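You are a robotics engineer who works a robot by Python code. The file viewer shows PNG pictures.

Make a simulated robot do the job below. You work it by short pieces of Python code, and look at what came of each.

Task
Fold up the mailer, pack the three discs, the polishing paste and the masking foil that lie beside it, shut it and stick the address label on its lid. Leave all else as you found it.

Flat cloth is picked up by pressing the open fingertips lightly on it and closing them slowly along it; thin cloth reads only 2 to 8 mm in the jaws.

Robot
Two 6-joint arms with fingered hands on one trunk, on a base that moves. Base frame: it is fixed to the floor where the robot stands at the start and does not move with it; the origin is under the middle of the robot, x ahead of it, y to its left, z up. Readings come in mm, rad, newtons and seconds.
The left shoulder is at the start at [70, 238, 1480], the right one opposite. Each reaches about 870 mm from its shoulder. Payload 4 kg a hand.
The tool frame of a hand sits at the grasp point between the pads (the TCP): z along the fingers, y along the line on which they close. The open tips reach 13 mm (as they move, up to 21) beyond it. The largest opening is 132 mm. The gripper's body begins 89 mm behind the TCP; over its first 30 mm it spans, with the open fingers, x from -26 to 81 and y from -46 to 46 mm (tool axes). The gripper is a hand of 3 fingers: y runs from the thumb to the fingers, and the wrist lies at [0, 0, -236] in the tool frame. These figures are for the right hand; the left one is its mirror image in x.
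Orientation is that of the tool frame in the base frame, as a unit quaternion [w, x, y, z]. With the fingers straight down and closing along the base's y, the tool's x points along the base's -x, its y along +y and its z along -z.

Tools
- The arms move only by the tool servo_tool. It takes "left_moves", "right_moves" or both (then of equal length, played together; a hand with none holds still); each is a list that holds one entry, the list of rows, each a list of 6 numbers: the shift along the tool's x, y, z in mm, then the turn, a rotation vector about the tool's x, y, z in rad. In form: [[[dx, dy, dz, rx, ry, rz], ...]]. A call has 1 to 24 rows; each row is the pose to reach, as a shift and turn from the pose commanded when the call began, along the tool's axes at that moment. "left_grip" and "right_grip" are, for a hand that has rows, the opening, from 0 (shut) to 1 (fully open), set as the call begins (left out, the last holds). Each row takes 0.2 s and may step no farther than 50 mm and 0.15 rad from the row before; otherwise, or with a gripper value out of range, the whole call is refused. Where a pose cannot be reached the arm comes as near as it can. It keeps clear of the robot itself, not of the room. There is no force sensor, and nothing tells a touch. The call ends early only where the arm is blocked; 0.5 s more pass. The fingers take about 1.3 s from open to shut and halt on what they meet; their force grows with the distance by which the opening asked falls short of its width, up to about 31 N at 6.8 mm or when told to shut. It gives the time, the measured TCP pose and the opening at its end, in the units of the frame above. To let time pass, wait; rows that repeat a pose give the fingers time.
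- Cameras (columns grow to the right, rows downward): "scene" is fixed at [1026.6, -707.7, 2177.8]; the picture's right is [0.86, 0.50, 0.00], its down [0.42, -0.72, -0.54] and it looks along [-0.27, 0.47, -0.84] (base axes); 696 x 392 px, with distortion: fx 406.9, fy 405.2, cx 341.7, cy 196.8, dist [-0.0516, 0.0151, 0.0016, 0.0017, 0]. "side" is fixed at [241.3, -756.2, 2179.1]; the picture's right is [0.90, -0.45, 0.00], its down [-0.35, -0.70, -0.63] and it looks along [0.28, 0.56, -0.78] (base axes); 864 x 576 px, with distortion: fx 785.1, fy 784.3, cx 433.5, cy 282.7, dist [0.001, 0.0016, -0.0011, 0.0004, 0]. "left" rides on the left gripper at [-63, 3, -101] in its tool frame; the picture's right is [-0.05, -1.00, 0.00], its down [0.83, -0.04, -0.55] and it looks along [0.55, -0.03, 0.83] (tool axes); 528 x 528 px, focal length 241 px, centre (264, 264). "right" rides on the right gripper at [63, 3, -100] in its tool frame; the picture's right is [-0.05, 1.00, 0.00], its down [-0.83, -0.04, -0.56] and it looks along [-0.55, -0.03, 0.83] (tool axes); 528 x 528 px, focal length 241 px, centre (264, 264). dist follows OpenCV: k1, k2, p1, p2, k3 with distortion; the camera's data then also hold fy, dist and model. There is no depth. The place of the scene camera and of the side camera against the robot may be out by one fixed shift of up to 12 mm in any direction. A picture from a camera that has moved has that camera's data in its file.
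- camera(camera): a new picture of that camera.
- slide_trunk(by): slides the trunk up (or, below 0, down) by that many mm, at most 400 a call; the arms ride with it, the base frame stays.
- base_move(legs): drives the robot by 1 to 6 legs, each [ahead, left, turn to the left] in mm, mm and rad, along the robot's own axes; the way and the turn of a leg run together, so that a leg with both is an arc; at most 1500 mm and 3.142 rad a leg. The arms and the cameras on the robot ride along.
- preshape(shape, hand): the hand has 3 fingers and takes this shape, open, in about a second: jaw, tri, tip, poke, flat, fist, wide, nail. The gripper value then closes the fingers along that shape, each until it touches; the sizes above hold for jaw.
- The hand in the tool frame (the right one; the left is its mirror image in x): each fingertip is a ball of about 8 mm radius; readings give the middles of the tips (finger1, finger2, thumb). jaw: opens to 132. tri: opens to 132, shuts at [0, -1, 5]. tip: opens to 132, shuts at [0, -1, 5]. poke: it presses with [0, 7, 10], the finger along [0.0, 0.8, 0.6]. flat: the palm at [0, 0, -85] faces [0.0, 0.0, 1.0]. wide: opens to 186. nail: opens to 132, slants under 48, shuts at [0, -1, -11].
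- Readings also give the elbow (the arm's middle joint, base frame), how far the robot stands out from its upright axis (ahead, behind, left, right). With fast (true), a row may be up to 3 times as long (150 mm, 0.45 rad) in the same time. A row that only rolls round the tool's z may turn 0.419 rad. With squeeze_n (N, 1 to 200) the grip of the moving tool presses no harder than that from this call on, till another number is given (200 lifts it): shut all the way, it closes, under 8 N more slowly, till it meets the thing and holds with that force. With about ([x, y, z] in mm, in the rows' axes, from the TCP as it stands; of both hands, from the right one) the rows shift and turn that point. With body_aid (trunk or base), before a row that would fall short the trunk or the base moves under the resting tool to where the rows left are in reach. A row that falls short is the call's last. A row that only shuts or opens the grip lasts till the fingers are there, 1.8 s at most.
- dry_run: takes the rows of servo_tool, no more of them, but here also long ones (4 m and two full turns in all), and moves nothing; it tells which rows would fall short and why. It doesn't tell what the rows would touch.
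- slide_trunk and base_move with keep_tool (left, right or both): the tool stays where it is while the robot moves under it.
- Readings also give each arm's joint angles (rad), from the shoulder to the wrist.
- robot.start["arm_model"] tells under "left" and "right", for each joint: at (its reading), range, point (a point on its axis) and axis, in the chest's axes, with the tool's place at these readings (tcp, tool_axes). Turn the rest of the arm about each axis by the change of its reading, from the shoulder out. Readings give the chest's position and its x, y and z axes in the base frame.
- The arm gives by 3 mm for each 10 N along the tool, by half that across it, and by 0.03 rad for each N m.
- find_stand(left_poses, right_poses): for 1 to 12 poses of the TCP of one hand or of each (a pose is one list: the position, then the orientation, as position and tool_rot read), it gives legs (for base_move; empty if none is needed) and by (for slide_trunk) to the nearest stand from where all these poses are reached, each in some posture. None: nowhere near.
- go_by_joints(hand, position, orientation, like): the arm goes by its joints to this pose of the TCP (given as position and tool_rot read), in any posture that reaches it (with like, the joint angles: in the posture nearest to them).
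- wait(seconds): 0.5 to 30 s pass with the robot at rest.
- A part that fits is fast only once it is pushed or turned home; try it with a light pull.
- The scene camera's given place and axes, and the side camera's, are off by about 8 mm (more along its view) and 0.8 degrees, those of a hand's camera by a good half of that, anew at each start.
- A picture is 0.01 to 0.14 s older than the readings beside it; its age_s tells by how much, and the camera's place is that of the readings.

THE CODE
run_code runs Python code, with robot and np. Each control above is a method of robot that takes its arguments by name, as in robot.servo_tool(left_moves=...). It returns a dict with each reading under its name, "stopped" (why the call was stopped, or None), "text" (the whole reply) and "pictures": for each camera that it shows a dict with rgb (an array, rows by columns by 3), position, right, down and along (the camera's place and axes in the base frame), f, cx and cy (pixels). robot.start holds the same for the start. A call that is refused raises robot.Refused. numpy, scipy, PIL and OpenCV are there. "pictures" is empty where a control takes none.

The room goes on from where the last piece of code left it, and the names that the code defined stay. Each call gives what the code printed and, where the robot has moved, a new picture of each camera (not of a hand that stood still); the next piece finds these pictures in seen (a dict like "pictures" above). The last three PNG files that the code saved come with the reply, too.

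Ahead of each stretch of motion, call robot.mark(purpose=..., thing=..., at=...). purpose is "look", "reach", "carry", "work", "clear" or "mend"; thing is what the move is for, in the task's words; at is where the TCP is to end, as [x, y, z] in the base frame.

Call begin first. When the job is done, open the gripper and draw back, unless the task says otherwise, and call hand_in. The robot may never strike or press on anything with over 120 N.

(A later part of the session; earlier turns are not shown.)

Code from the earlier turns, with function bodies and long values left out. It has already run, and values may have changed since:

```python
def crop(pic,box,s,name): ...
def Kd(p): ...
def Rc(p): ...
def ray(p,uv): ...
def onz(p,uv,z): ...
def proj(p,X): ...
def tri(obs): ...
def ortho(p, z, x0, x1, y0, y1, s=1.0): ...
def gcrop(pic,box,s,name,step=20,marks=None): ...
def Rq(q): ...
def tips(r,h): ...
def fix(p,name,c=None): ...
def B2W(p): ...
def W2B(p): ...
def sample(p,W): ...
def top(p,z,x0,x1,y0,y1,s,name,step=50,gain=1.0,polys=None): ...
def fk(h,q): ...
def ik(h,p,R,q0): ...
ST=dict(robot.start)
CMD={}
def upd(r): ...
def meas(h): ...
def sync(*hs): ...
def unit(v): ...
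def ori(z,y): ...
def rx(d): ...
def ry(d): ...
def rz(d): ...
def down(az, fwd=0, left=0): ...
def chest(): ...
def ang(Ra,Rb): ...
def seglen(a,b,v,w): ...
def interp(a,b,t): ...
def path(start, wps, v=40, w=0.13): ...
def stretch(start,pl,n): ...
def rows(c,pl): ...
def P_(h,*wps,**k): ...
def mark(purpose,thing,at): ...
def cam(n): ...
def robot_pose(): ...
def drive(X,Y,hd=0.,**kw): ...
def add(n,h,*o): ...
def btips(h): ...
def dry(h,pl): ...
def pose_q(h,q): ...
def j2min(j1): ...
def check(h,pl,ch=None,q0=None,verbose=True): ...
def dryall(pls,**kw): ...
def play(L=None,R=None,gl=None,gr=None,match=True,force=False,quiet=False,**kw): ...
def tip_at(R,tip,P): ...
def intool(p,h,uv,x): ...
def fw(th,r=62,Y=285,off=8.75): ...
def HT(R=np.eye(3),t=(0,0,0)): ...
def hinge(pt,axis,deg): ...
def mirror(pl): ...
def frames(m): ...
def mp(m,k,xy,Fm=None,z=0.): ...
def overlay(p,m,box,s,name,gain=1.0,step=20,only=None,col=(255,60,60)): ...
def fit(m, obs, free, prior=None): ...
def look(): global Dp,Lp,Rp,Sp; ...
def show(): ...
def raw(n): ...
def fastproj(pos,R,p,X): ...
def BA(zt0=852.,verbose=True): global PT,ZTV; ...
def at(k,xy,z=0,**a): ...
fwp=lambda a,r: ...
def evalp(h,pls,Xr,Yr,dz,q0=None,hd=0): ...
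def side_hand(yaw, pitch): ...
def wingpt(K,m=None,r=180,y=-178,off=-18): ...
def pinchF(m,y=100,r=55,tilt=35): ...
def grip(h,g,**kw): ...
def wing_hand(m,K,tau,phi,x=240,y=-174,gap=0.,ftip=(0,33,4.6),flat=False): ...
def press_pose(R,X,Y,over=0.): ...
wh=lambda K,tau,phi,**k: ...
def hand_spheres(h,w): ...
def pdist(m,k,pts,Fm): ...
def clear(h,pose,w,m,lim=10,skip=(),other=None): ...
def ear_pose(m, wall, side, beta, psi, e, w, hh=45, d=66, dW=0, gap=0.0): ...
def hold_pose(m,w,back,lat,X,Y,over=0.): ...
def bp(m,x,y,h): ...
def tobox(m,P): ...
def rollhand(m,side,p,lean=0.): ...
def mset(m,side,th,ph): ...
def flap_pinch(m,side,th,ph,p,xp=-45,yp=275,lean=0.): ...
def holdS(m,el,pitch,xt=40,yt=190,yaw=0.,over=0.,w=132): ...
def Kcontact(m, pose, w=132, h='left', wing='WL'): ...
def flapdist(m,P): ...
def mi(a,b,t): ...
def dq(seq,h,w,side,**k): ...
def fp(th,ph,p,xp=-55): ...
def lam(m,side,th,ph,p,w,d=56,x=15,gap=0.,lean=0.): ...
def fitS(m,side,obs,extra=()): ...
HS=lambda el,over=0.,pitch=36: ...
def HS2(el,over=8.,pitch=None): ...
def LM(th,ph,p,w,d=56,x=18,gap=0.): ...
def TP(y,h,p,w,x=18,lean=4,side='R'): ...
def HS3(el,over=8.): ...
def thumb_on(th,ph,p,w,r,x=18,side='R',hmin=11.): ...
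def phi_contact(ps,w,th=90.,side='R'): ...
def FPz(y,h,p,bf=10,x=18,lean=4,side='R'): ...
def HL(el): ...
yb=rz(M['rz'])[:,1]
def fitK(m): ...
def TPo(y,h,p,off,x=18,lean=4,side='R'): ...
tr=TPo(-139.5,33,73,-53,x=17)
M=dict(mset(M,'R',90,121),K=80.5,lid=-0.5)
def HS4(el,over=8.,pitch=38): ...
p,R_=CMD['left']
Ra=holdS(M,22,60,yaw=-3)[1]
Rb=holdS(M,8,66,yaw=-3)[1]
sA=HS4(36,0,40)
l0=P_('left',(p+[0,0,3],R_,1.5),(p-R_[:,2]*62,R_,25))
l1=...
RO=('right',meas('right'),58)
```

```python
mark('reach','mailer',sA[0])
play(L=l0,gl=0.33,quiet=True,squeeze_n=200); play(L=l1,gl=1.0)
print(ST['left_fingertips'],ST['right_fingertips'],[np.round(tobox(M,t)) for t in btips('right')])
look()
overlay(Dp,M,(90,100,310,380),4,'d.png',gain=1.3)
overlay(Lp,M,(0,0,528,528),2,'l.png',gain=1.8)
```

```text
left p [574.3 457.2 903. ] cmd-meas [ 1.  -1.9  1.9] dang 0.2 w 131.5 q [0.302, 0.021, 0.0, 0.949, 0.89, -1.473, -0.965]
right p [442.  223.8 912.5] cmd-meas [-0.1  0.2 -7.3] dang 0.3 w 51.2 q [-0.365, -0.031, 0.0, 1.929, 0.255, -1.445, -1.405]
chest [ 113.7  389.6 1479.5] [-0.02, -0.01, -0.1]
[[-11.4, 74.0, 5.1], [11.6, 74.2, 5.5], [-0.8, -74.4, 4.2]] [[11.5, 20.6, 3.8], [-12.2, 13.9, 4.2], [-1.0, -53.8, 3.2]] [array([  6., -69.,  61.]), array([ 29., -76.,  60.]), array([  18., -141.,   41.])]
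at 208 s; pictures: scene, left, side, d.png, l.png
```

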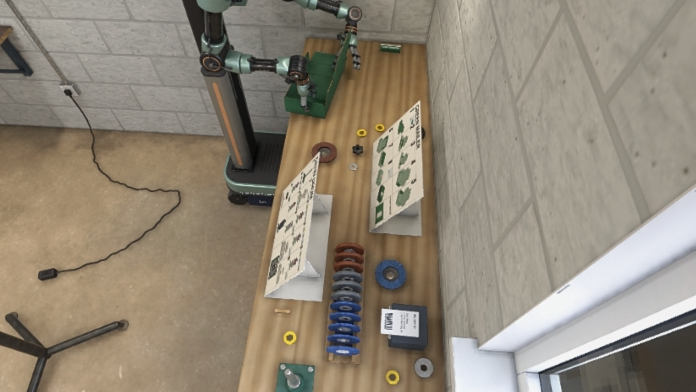

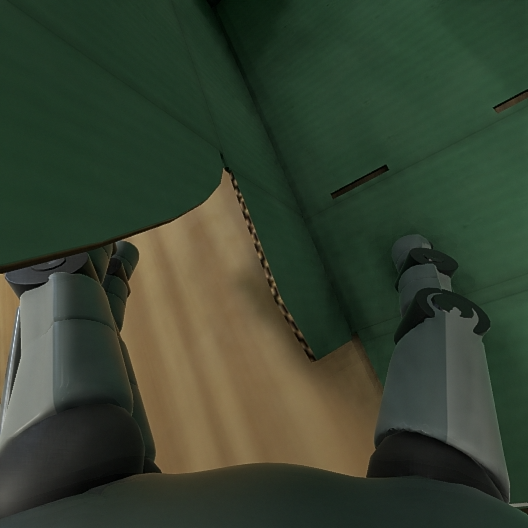

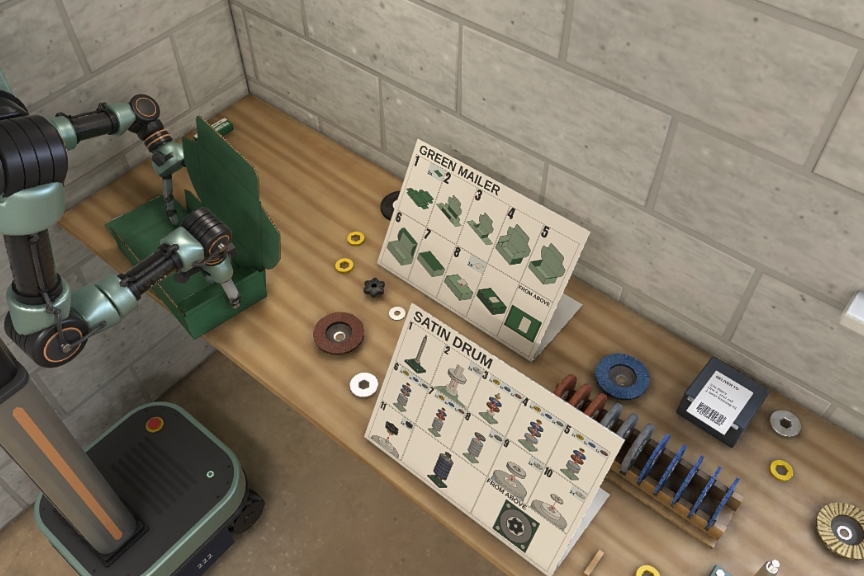

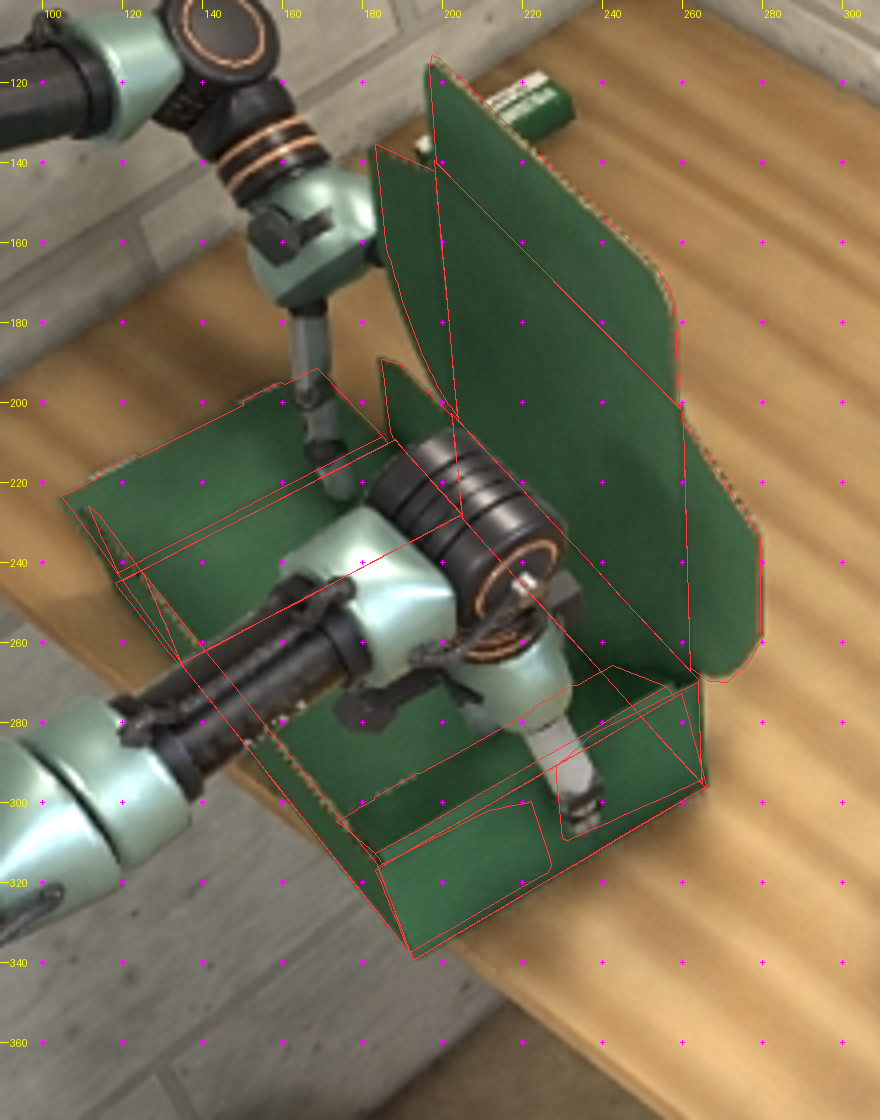

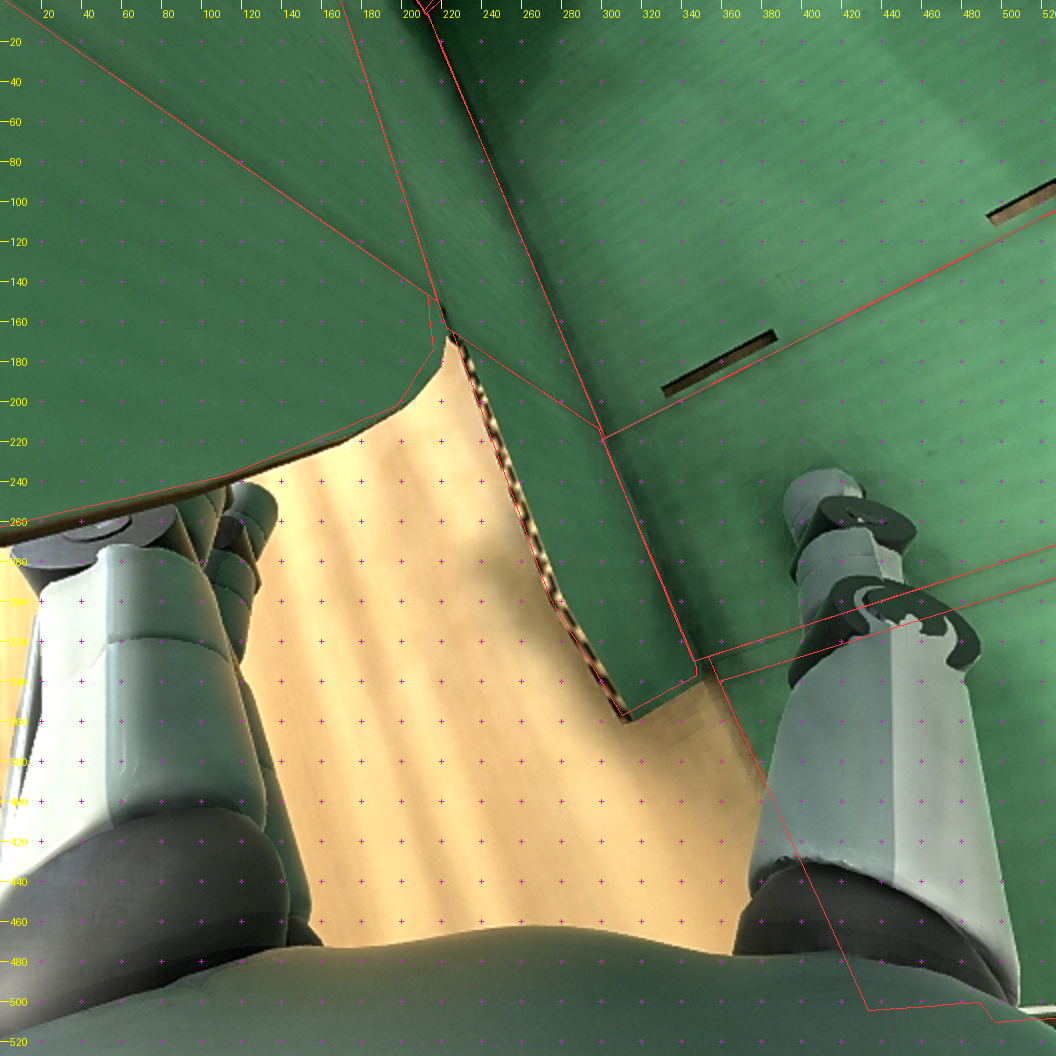

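```python
def HS5(el,over=7.):
    a=HS4(el,over,np.interp(el,[36,48],[40,38])); return a[0]-yb*2.0,a[1]
yb=rz(M['rz'])[:,1]; xb=rz(M['rz'])[:,0]
mark('work','mailer',HS5(55)[0])
plL=P_('left',(*HS5(36,0),7),(*HS5(36),4),HS5(41),HS5(46))
r0=CMD['right']
plR=[r0]*(len(plL)-2)+[(r0[0]+yb*1.5,r0[1]),(r0[0]+yb*2.5,r0[1])]
play(L=plL,R=plR)
plR=[TPo(-137,36,pp,-53.8,x=17) for pp in (66,59,52,50,50,50)]
plL=[HS5(e) for e in (46,48,50,52,54,55.5)]
play(L=plL,R=plR)
print(ST['left_fingertips'],ST['right_fingertips'],[np.round(tobox(M,t)) for t in btips('right')])
look()
Mc=dict(mset(M,'R',90,100),K=88)
overlay(Dp,Mc,(90,100,310,380),4,'d.png',gain=1.3)
overlay(Lp,Mc,(0,0,528,528),2,'l.png',gain=1.8)
```

```text
left p [564.5 452.3 907. ] cmd-meas [ 0.2 -2.7 -7.6] dang 2.0 w 130.9 q [0.291, 0.012, 0.0, 0.965, 0.883, -1.497, -1.107]
right p [441.6 225.2 911.2] cmd-meas [ 0.8  1.3 -6. ] dang 0.4 w 51.2 q [-0.361, -0.042, 0.0, 1.922, 0.243, -1.44, -1.408]
chest [ 110.   388.2 1478.8] [0.01, -0.14, -0.1]
left p [554.7 449.3 912.3] cmd-meas [-1.2 -2.7 -6.5] dang 2.3 w 130.3 q [0.234, 0.01, 0.0, 1.066, 0.881, -1.524, -1.232]
right p [438.  211.8 926.6] cmd-meas [ 2.3  3.9 -0.1] dang 0.6 w 45.6 q [-0.407, 0.311, 0.0, 1.827, 0.977, -1.216, -1.466]
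chest [ 113.2  387.9 1479. ] [0.06, -0.08, -0.1]
[[-11.4, 74.0, 5.1], [11.6, 74.2, 5.5], [0.2, -74.2, 4.3]] [[11.6, 17.5, 3.7], [-12.6, 8.7, 4.8], [0.0, -52.4, 3.7]] [array([  4., -86.,  81.]), array([ 28., -93.,  76.]), array([  15., -141.,   38.])]
at 212 s; pictures: scene, right, left, side, d.png, l.png
```

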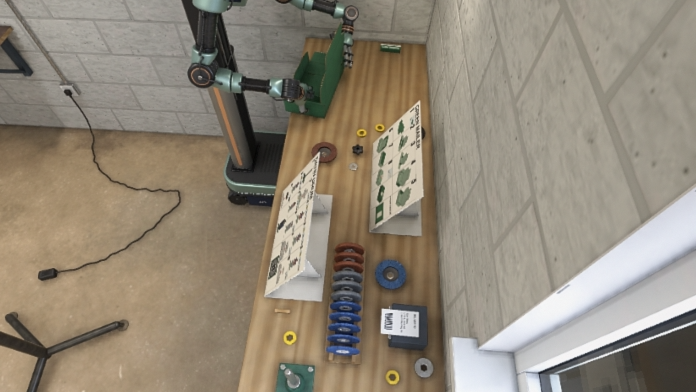

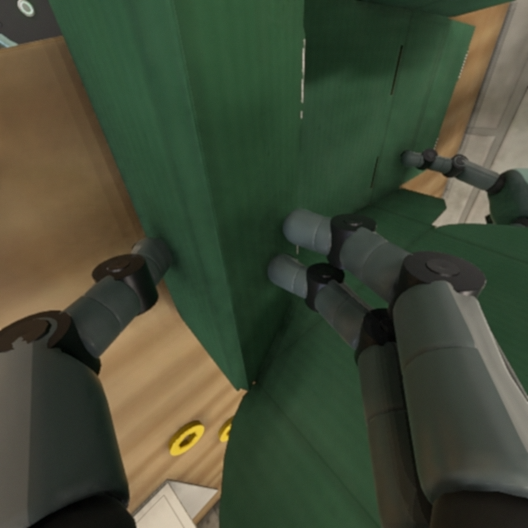

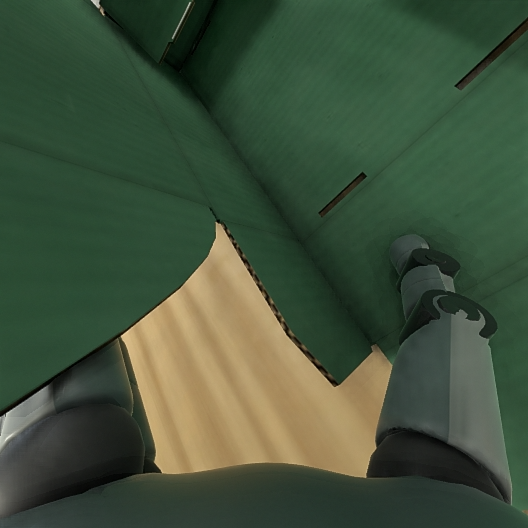

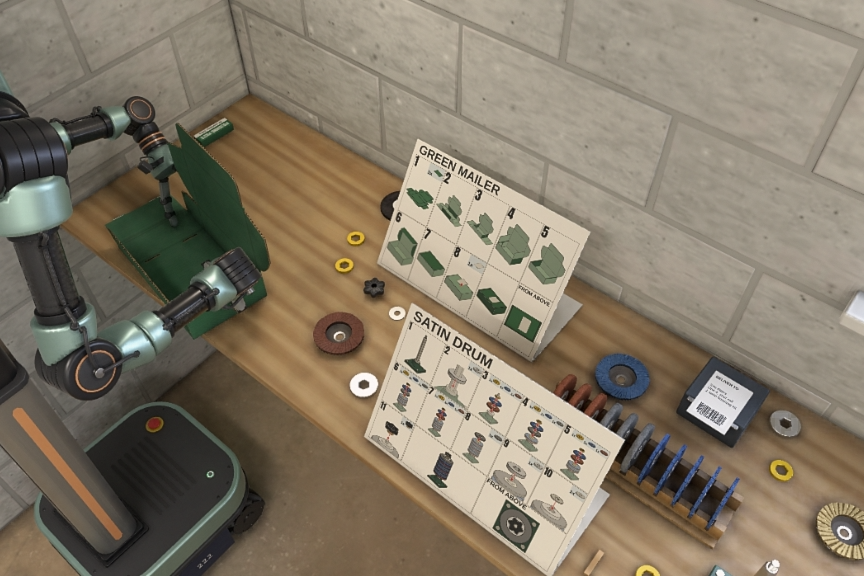

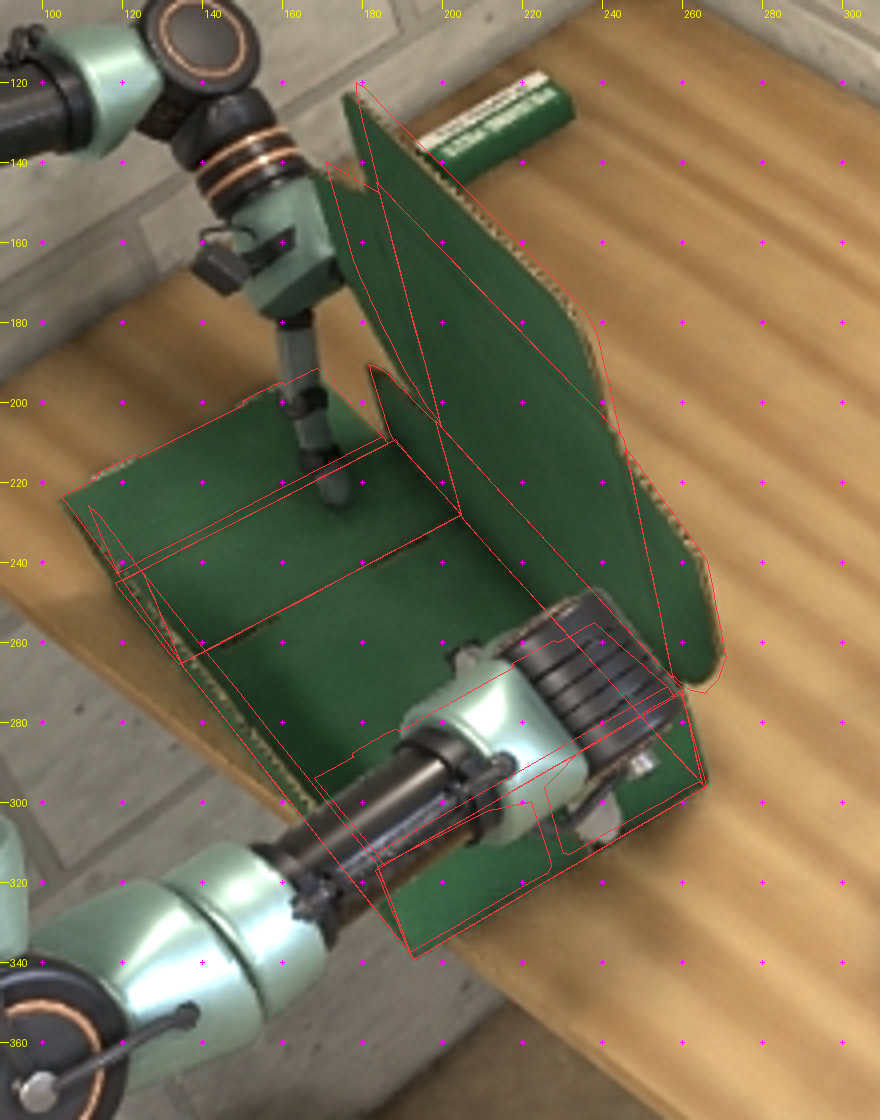

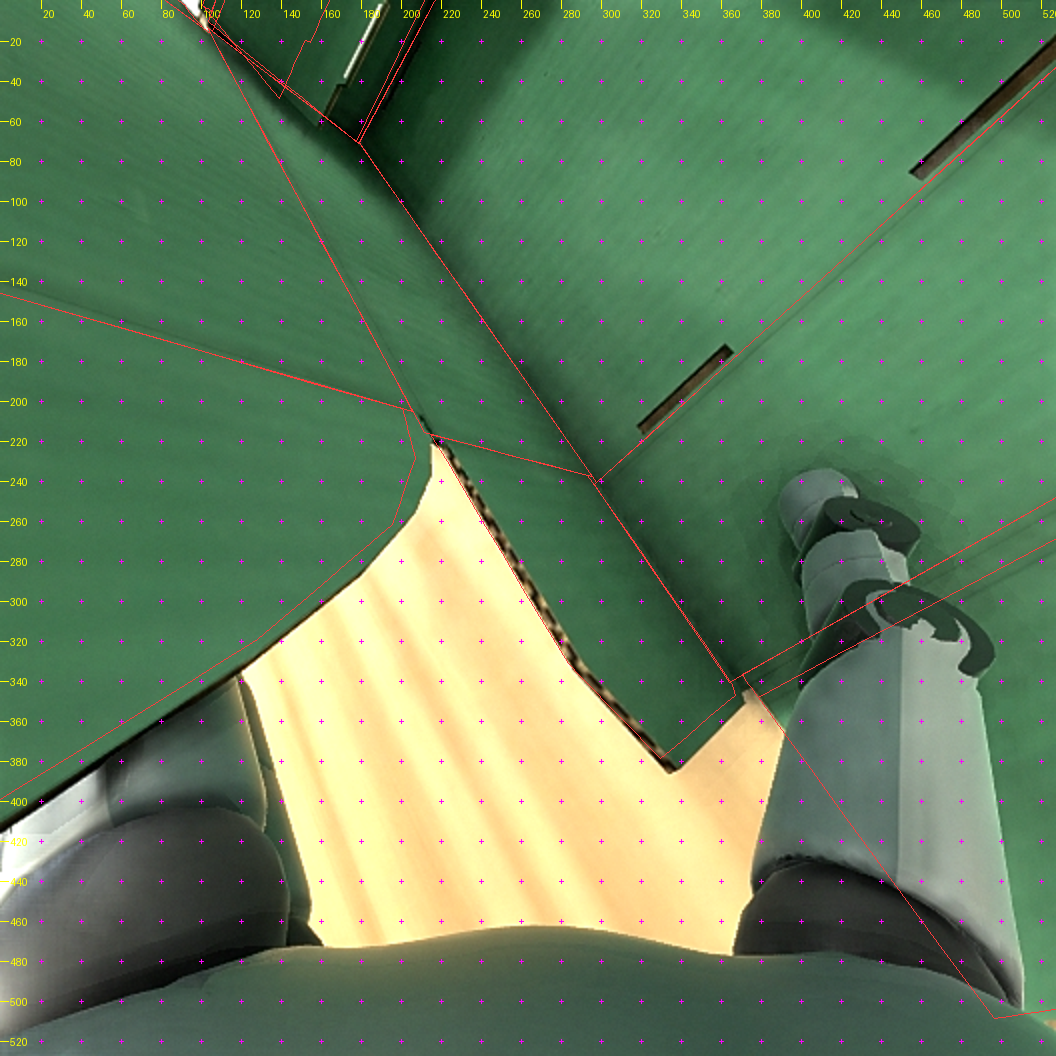

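```python
import inspect
look(); show()
M.update(K=88.5,F=85); M.update(mset(M,'R',90,113))
print([ (k,np.round(proj(Dp,B2W(mp(M,'base',q)))[0])) for k,q in (('FR',(-88.5,-132.5)),('KL',(88.5,132.5)))])
gcrop(Dp,(0,0,864,576),1.3,'a.png',step=0)
gcrop(Rp,(0,0,528,528),1.7,'b.png',step=40)
gcrop(Lp,(0,0,528,528),1.7,'c.png',step=40)
print(tobox(M,btips('right')[0]),tobox(M,btips('right')[1]),tobox(M,btips('right')[2]))
```

```text
left p [554.7 449.3 912.3] cmd-meas [-1.2 -2.7 -6.5] dang 2.3 w 130.3 q [0.234, 0.01, 0.0, 1.066, 0.881, -1.524, -1.232]
right p [438.  211.8 926.6] cmd-meas [ 2.3  3.9 -0.1] dang 0.6 w 45.6 q [-0.407, 0.311, 0.0, 1.827, 0.977, -1.216, -1.466]
chest [ 113.2  387.9 1479. ] [0.06, -0.08, -0.1]
[('FR', array([193., 339.])), ('KL', array([205., 228.]))]
[  3.9 -86.3  81.4] [ 28.1 -93.4  76.1] [  15.3 -140.7   37.5]
at 212 s; pictures: a.png, b.png, c.png
```

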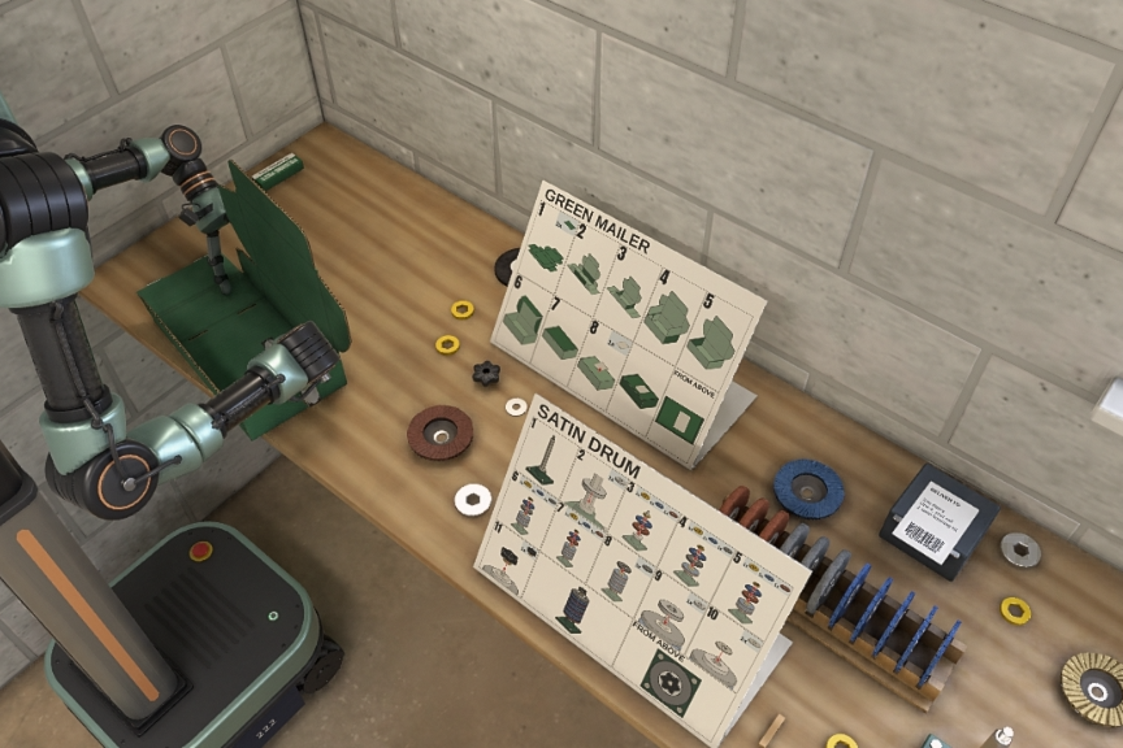

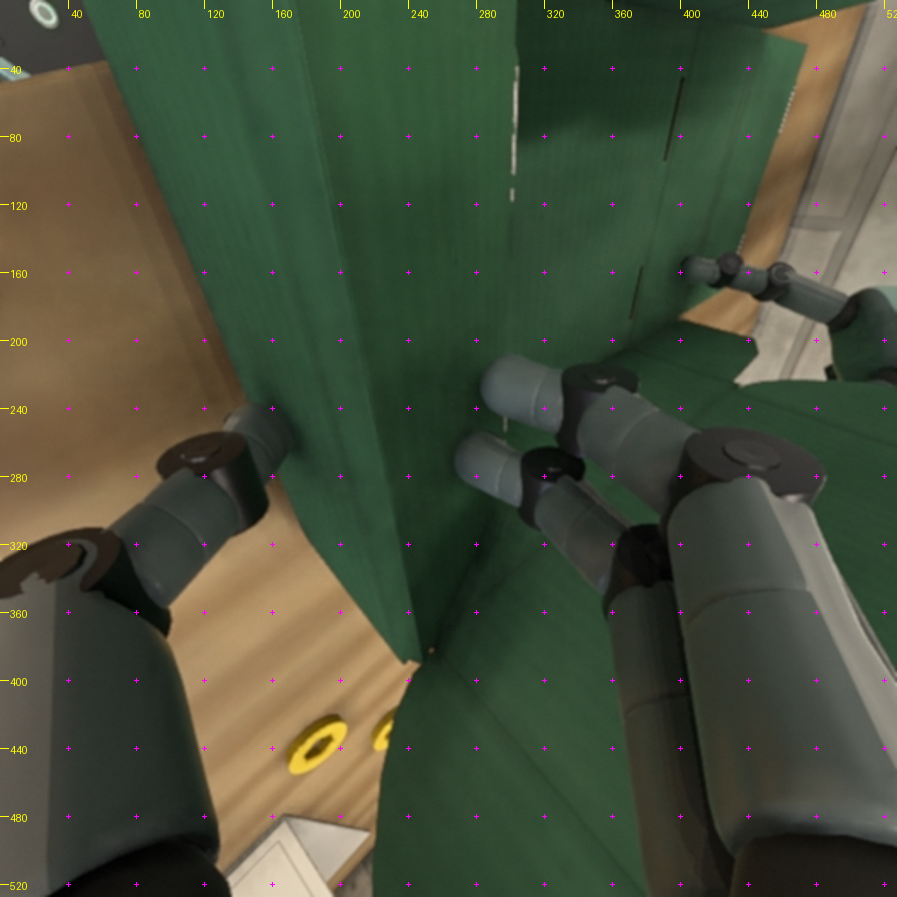

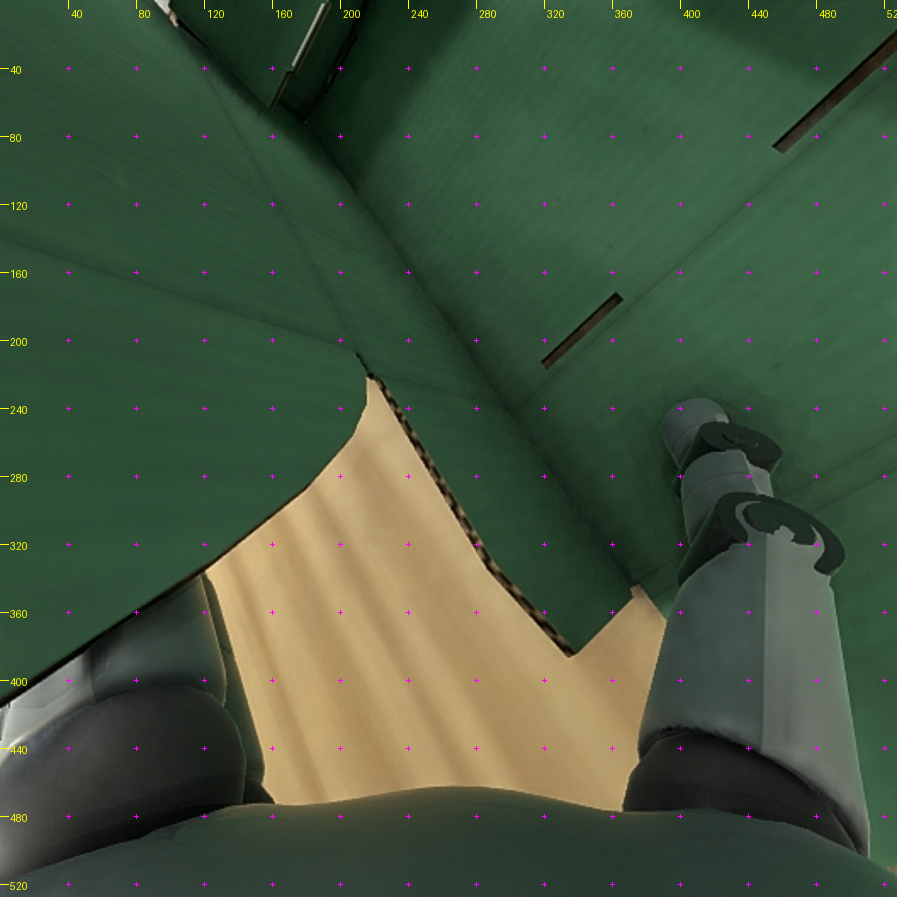

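```python
overlay(Dp,M,(95,190,285,350),5.5,'a.png',gain=1.8,only=['F','eFL','base','SR','SL','IL'])
gcrop(np.clip(Dp['rgb']*1.8,0,255).astype(np.uint8),(95,190,285,350),5.5,'b.png')
overlay(Rp,M,(0,0,528,528),1.8,'c.png',gain=1.6,step=40)
```

```text
at 212 s; pictures: a.png, b.png, c.png
```

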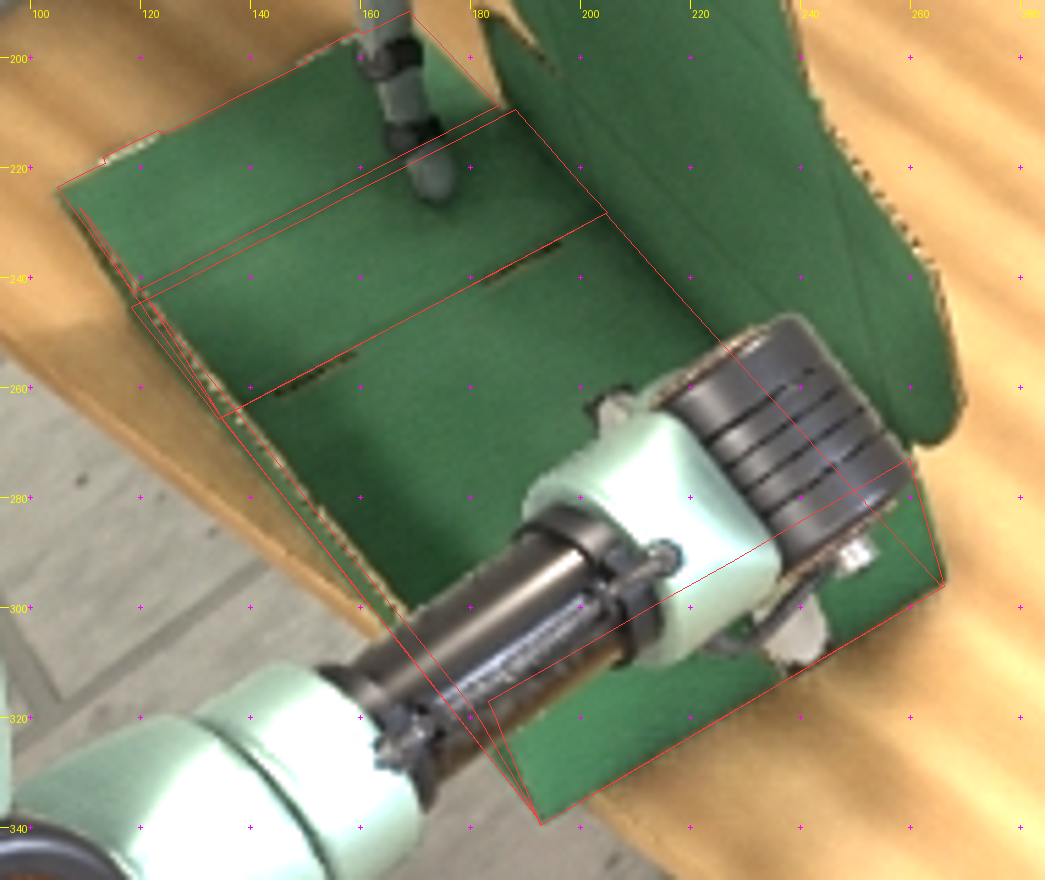

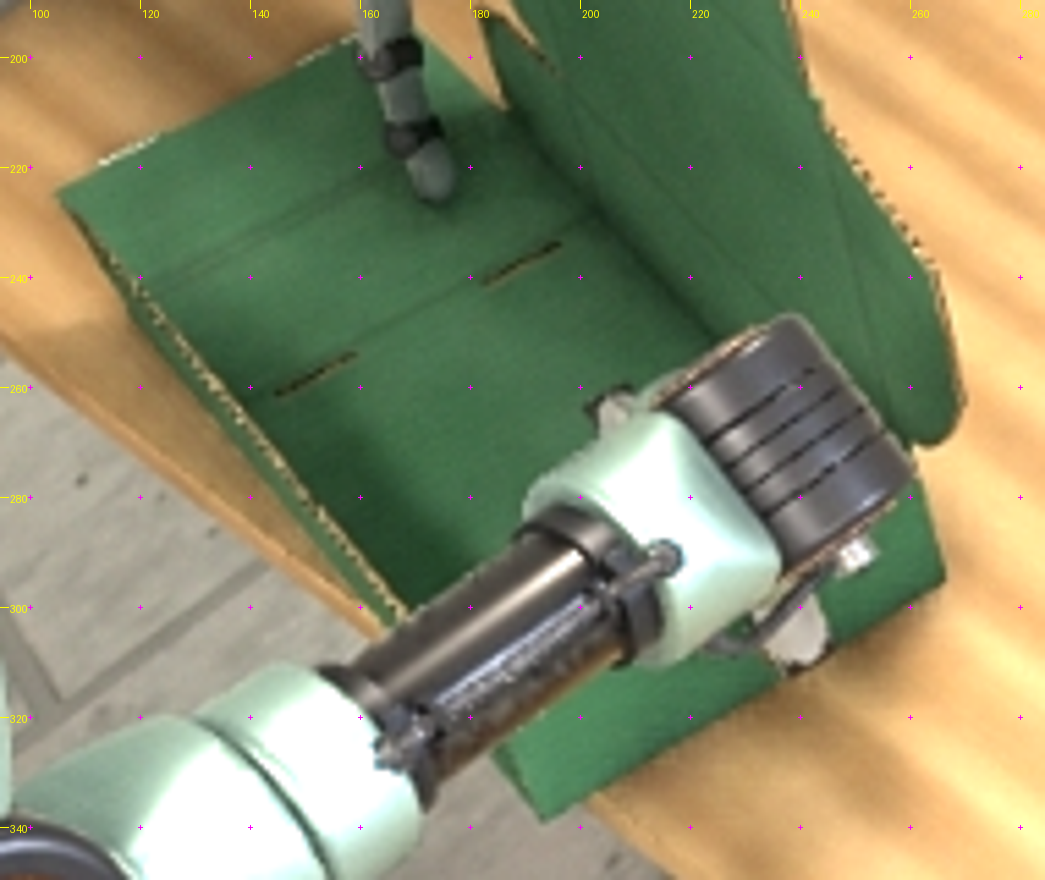

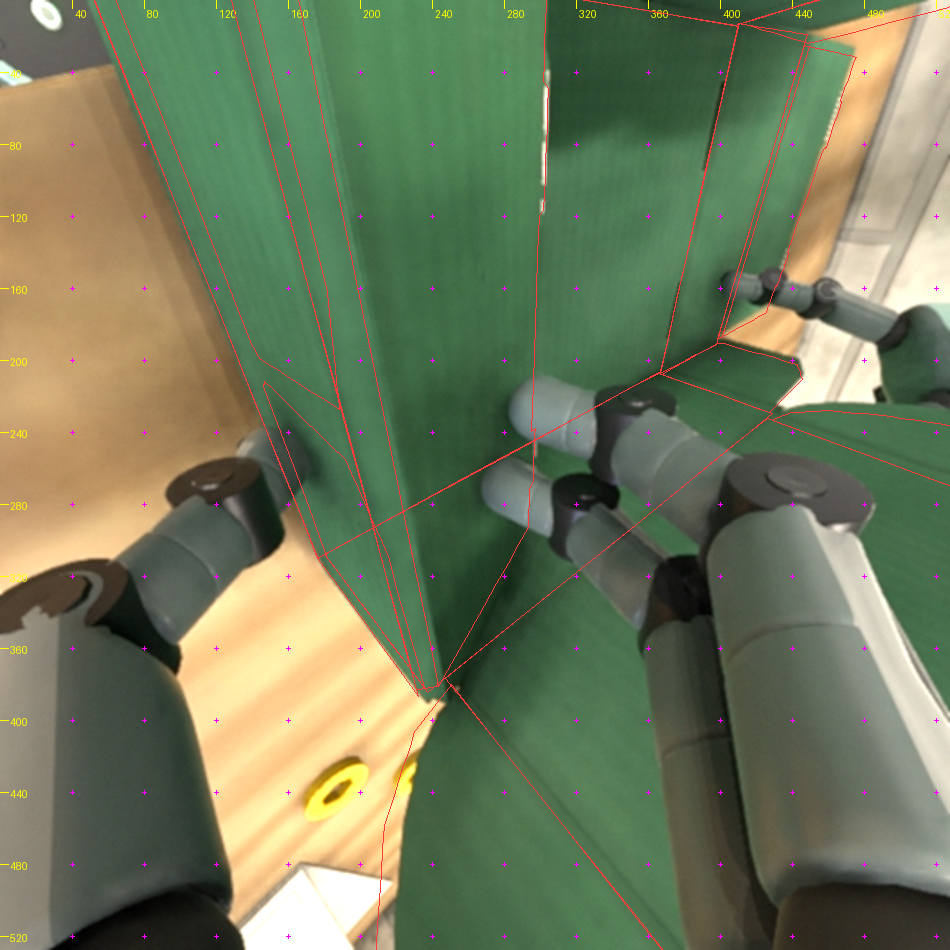

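```python
rgb=Dp['rgb'].astype(float)
red=rgb[...,0]-0.55*rgb[...,1]
from scipy import ndimage as ndi
def edgeprof(m,k,pts,pic,score,ang_key,rng):
    out=[]
    for a in rng:
        mm=dict(m); mm[ang_key]=a; Fm=frames(mm)
        uv=proj(pic,B2W(np.array([mp(mm,k,q,Fm) for q in pts])))
        out.append(ndi.map_coordinates(score,[uv[:,1],uv[:,0]],order=1).mean())
    return np.array(out)
rng=np.arange(78,95,1.0)
for ys in [(-50,0),(0,60),(60,125)]:
    pts=[(-165.5,y) for y in np.linspace(*ys,40)]
    print(ys,dict(zip(rng,np.round(edgeprof(M,'F',pts,Dp,rgb[...,0],'F',rng)))))
overlay(Dp,M,(125,250,185,310),16,'a.png',gain=1.8,only=['F','base'],step=10)
```

```text
(-50, 0) {np.float64(78.0): np.float64(79.0), np.float64(79.0): np.float64(70.0), np.float64(80.0): np.float64(58.0), np.float64(81.0): np.float64(50.0), np.float64(82.0): np.float64(49.0), np.float64(83.0): np.float64(51.0), np.float64(84.0): np.float64(58.0), np.float64(85.0): np.float64(69.0), np.float64(86.0): np.float64(73.0), np.float64(87.0): np.float64(55.0), np.float64(88.0): np.float64(34.0), np.float64(89.0): np.float64(26.0), np.float64(90.0): np.float64(24.0), np.float64(91.0): np.float64(23.0), np.float64(92.0): np.float64(23.0), np.float64(93.0): np.float64(23.0), np.float64(94.0): np.float64(22.0)}
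(0, 60) {np.float64(78.0): np.float64(70.0), np.float64(79.0): np.float64(60.0), np.float64(80.0): np.float64(50.0), np.float64(81.0): np.float64(46.0), np.float64(82.0): np.float64(47.0), np.float64(83.0): np.float64(53.0), np.float64(84.0): np.float64(63.0), np.float64(85.0): np.float64(73.0), np.float64(86.0): np.float64(69.0), np.float64(87.0): np.float64(46.0), np.float64(88.0): np.float64(30.0), np.float64(89.0): np.float64(26.0), np.float64(90.0): np.float64(25.0), np.float64(91.0): np.float64(25.0), np.float64(92.0): np.float64(25.0), np.float64(93.0): np.float64(25.0), np.float64(94.0): np.float64(25.0)}
(60, 125) {np.float64(78.0): np.float64(58.0), np.float64(79.0): np.float64(47.0), np.float64(80.0): np.float64(42.0), np.float64(81.0): np.float64(42.0), np.float64(82.0): np.float64(44.0), np.float64(83.0): np.float64(52.0), np.float64(84.0): np.float64(62.0), np.float64(85.0): np.float64(70.0), np.float64(86.0): np.float64(61.0), np.float64(87.0): np.float64(43.0), np.float64(88.0): np.float64(33.0), np.float64(89.0): np.float64(31.0), np.float64(90.0): np.float64(30.0), np.float64(91.0): np.float64(30.0), np.float64(92.0): np.float64(31.0), np.float64(93.0): np.float64(31.0), np.float64(94.0): np.float64(31.0)}
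at 212 s; pictures: a.png
```

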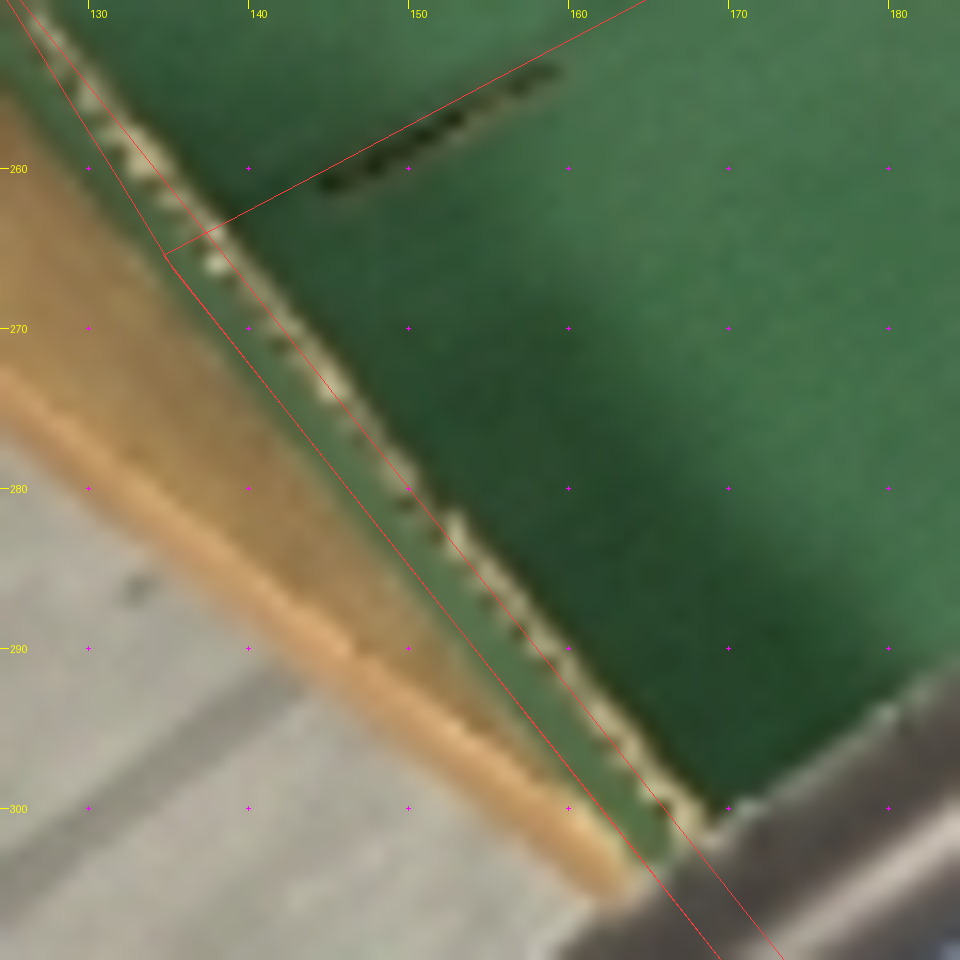

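```python
M['F']=85.3
wp=[TPo(-137,36,p,-53.8,x=17) for p in (58,66,73)]
pl=P_('right',*wp,v=12,w=0.07)
print(len(pl), check('right',pl))
mark('work','mailer',pl[-1][0])
play(R=pl)
print([np.round(tobox(M,t),1) for t in btips('right')])
look()
overlay(Rp,M,(0,0,528,528),1.8,'c.png',gain=1.6,step=40,only=['base','SR'])
overlay(Dp,M,(95,190,285,350),5.5,'a.png',gain=1.8,only=['F','base','SR'])
```

```text
right n 6 ikerr 0.0 margin 0.35 self 0.10 |j6|>1.26 jump 0.13 armYmax 238 armZmin 1059 q [-0.35, -0.05, 0.0, 1.9, 0.24, -1.44, -1.41]
6 (np.float64(8.64092771058245e-13), np.float64(238.45297135363012), array([-0.3, -0. ,  0. ,  1.9,  0.2, -1.4, -1.4]))
left p [555.2 447.7 913.1] cmd-meas [-1.7 -1.1 -7.3] dang 2.3 w 131.7 q [0.234, 0.009, 0.0, 1.07, 0.88, -1.522, -1.232]
right p [439.  222.4 910. ] cmd-meas [ 3.5  4.8 -1.6] dang 0.5 w 44.5 q [-0.361, -0.042, 0.0, 1.92, 0.237, -1.449, -1.412]
chest [ 112.8  387.8 1479.1] [0.06, -0.1, -0.1]
[array([  2.4, -75.7,  56.7]), array([ 26.6, -84.2,  56.1]), array([  14.2, -138.7,   38. ])]
at 213 s; pictures: scene, right, side, c.png, a.png
```

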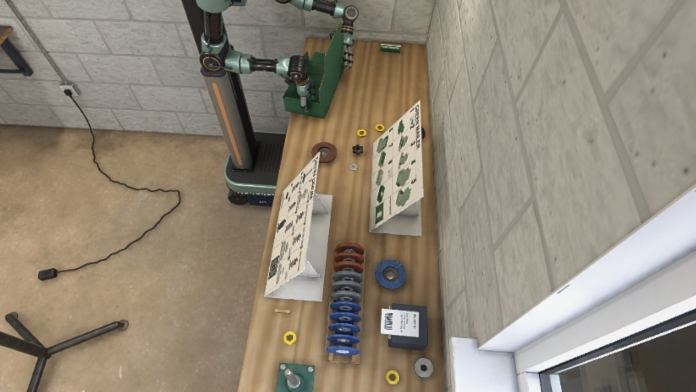

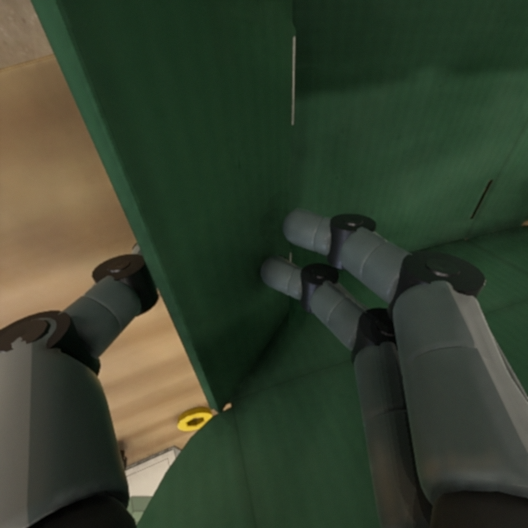

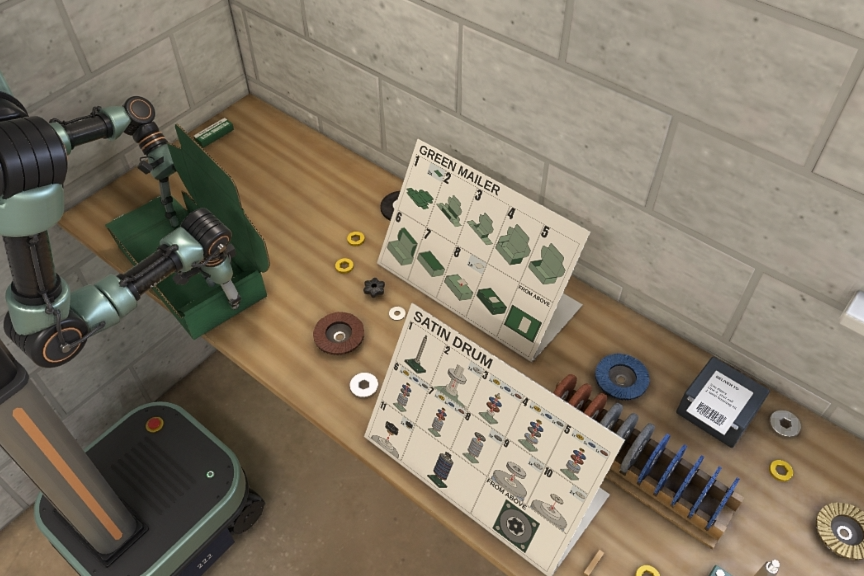

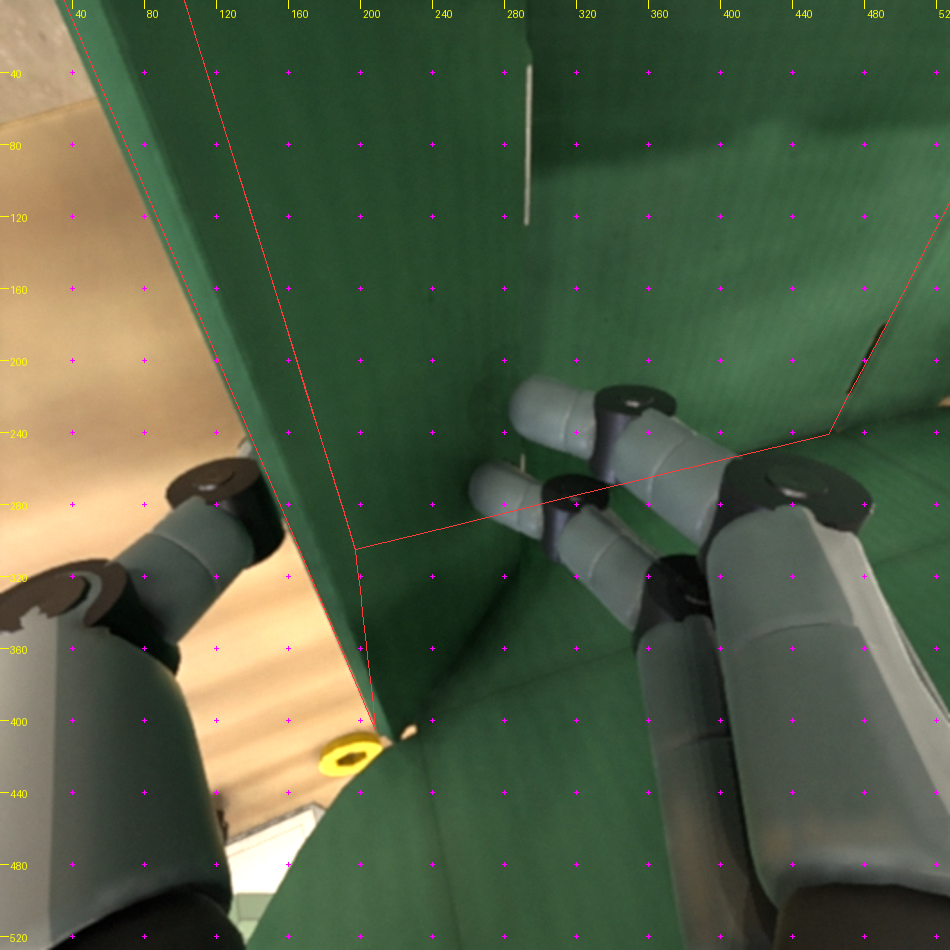

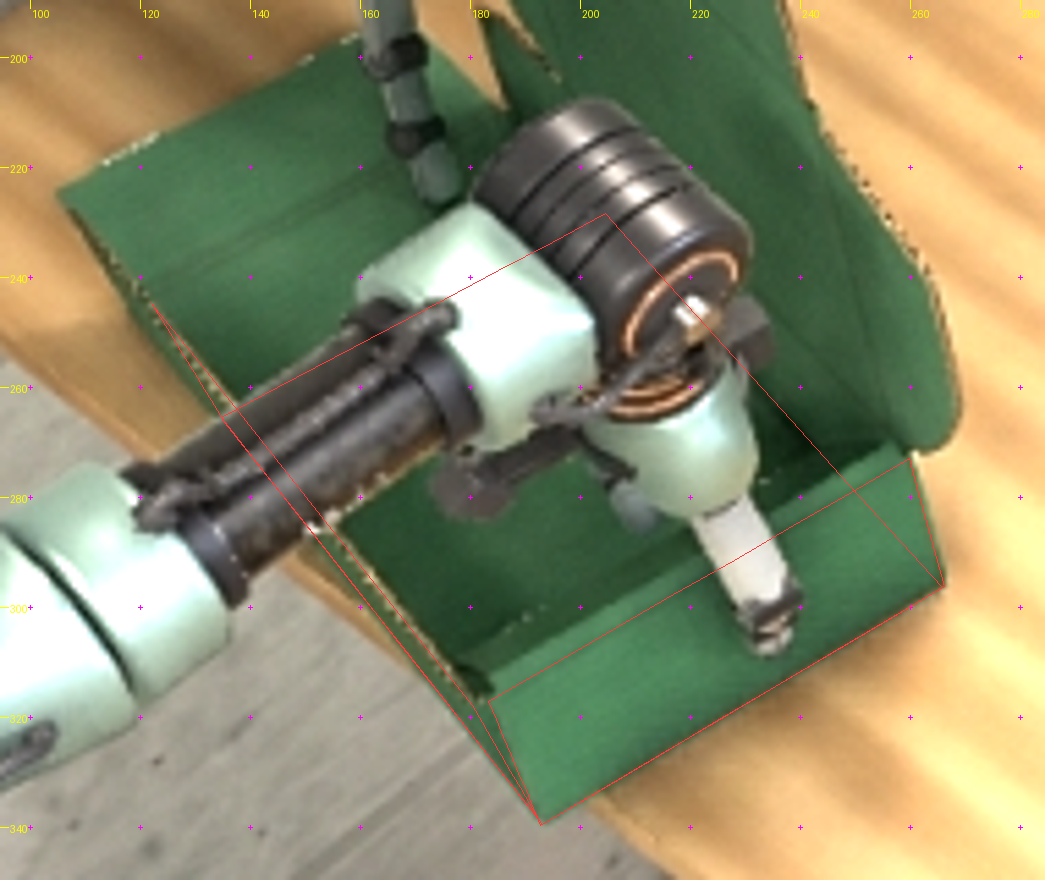

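```python
print(tobox(M,tip_at(CMD['right'][1],(0,-8.7,-4.5),CMD['right'][0])))
wp=[FPz(-92,46,77,bf=8.7,x=17),FPz(-101,39,81,bf=8.7,x=17),FPz(-106,36,84,bf=8.7,x=17)]
pl=P_('right',*wp,v=1.5,w=0.02)
print(len(pl), check('right',pl))
mark('work','mailer',pl[-1][0])
play(R=pl)
print([np.round(tobox(M,t),1) for t in btips('right')])
look()
overlay(Rp,M,(0,0,528,528),1.8,'c.png',gain=1.6,step=40,only=['base','SR'])
overlay(Dp,M,(95,190,285,350),5.5,'a.png',gain=1.8,only=['F','base','SR'])
```

```text
[ 17.  -77.1  53.8]
right n 23 ikerr 0.0 margin 0.30 self 0.04 |j6|>1.44 jump 0.02 armYmax 257 armZmin 1072 q [-0.34, -0.11, 0.0, 1.87, -0.01, -1.45, -1.42]
23 (np.float64(8.866878498514098e-12), np.float64(257.3090781273812), array([-0.3, -0.1,  0. ,  1.9, -0. , -1.4, -1.4]))
left p [554.7 449.6 914.2] cmd-meas [-1.2 -3.  -8.4] dang 1.9 w 131.6 q [0.234, 0.007, 0.0, 1.068, 0.883, -1.52, -1.236]
right p [435.5 203.1 895.5] cmd-meas [ 1.8 -3.9 -3. ] dang 0.5 w 15.1 q [-0.347, -0.122, 0.0, 1.887, -0.026, -1.459, -1.422]
chest [ 110.3  390.7 1479.8] [-0.07, -0.12, -0.1]
[array([   2.5, -117.7,   42.4]), array([  26.1, -117.7,   40.8]), array([  14.2, -138. ,   38.2])]
at 218 s; pictures: scene, right, side, c.png, a.png
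```

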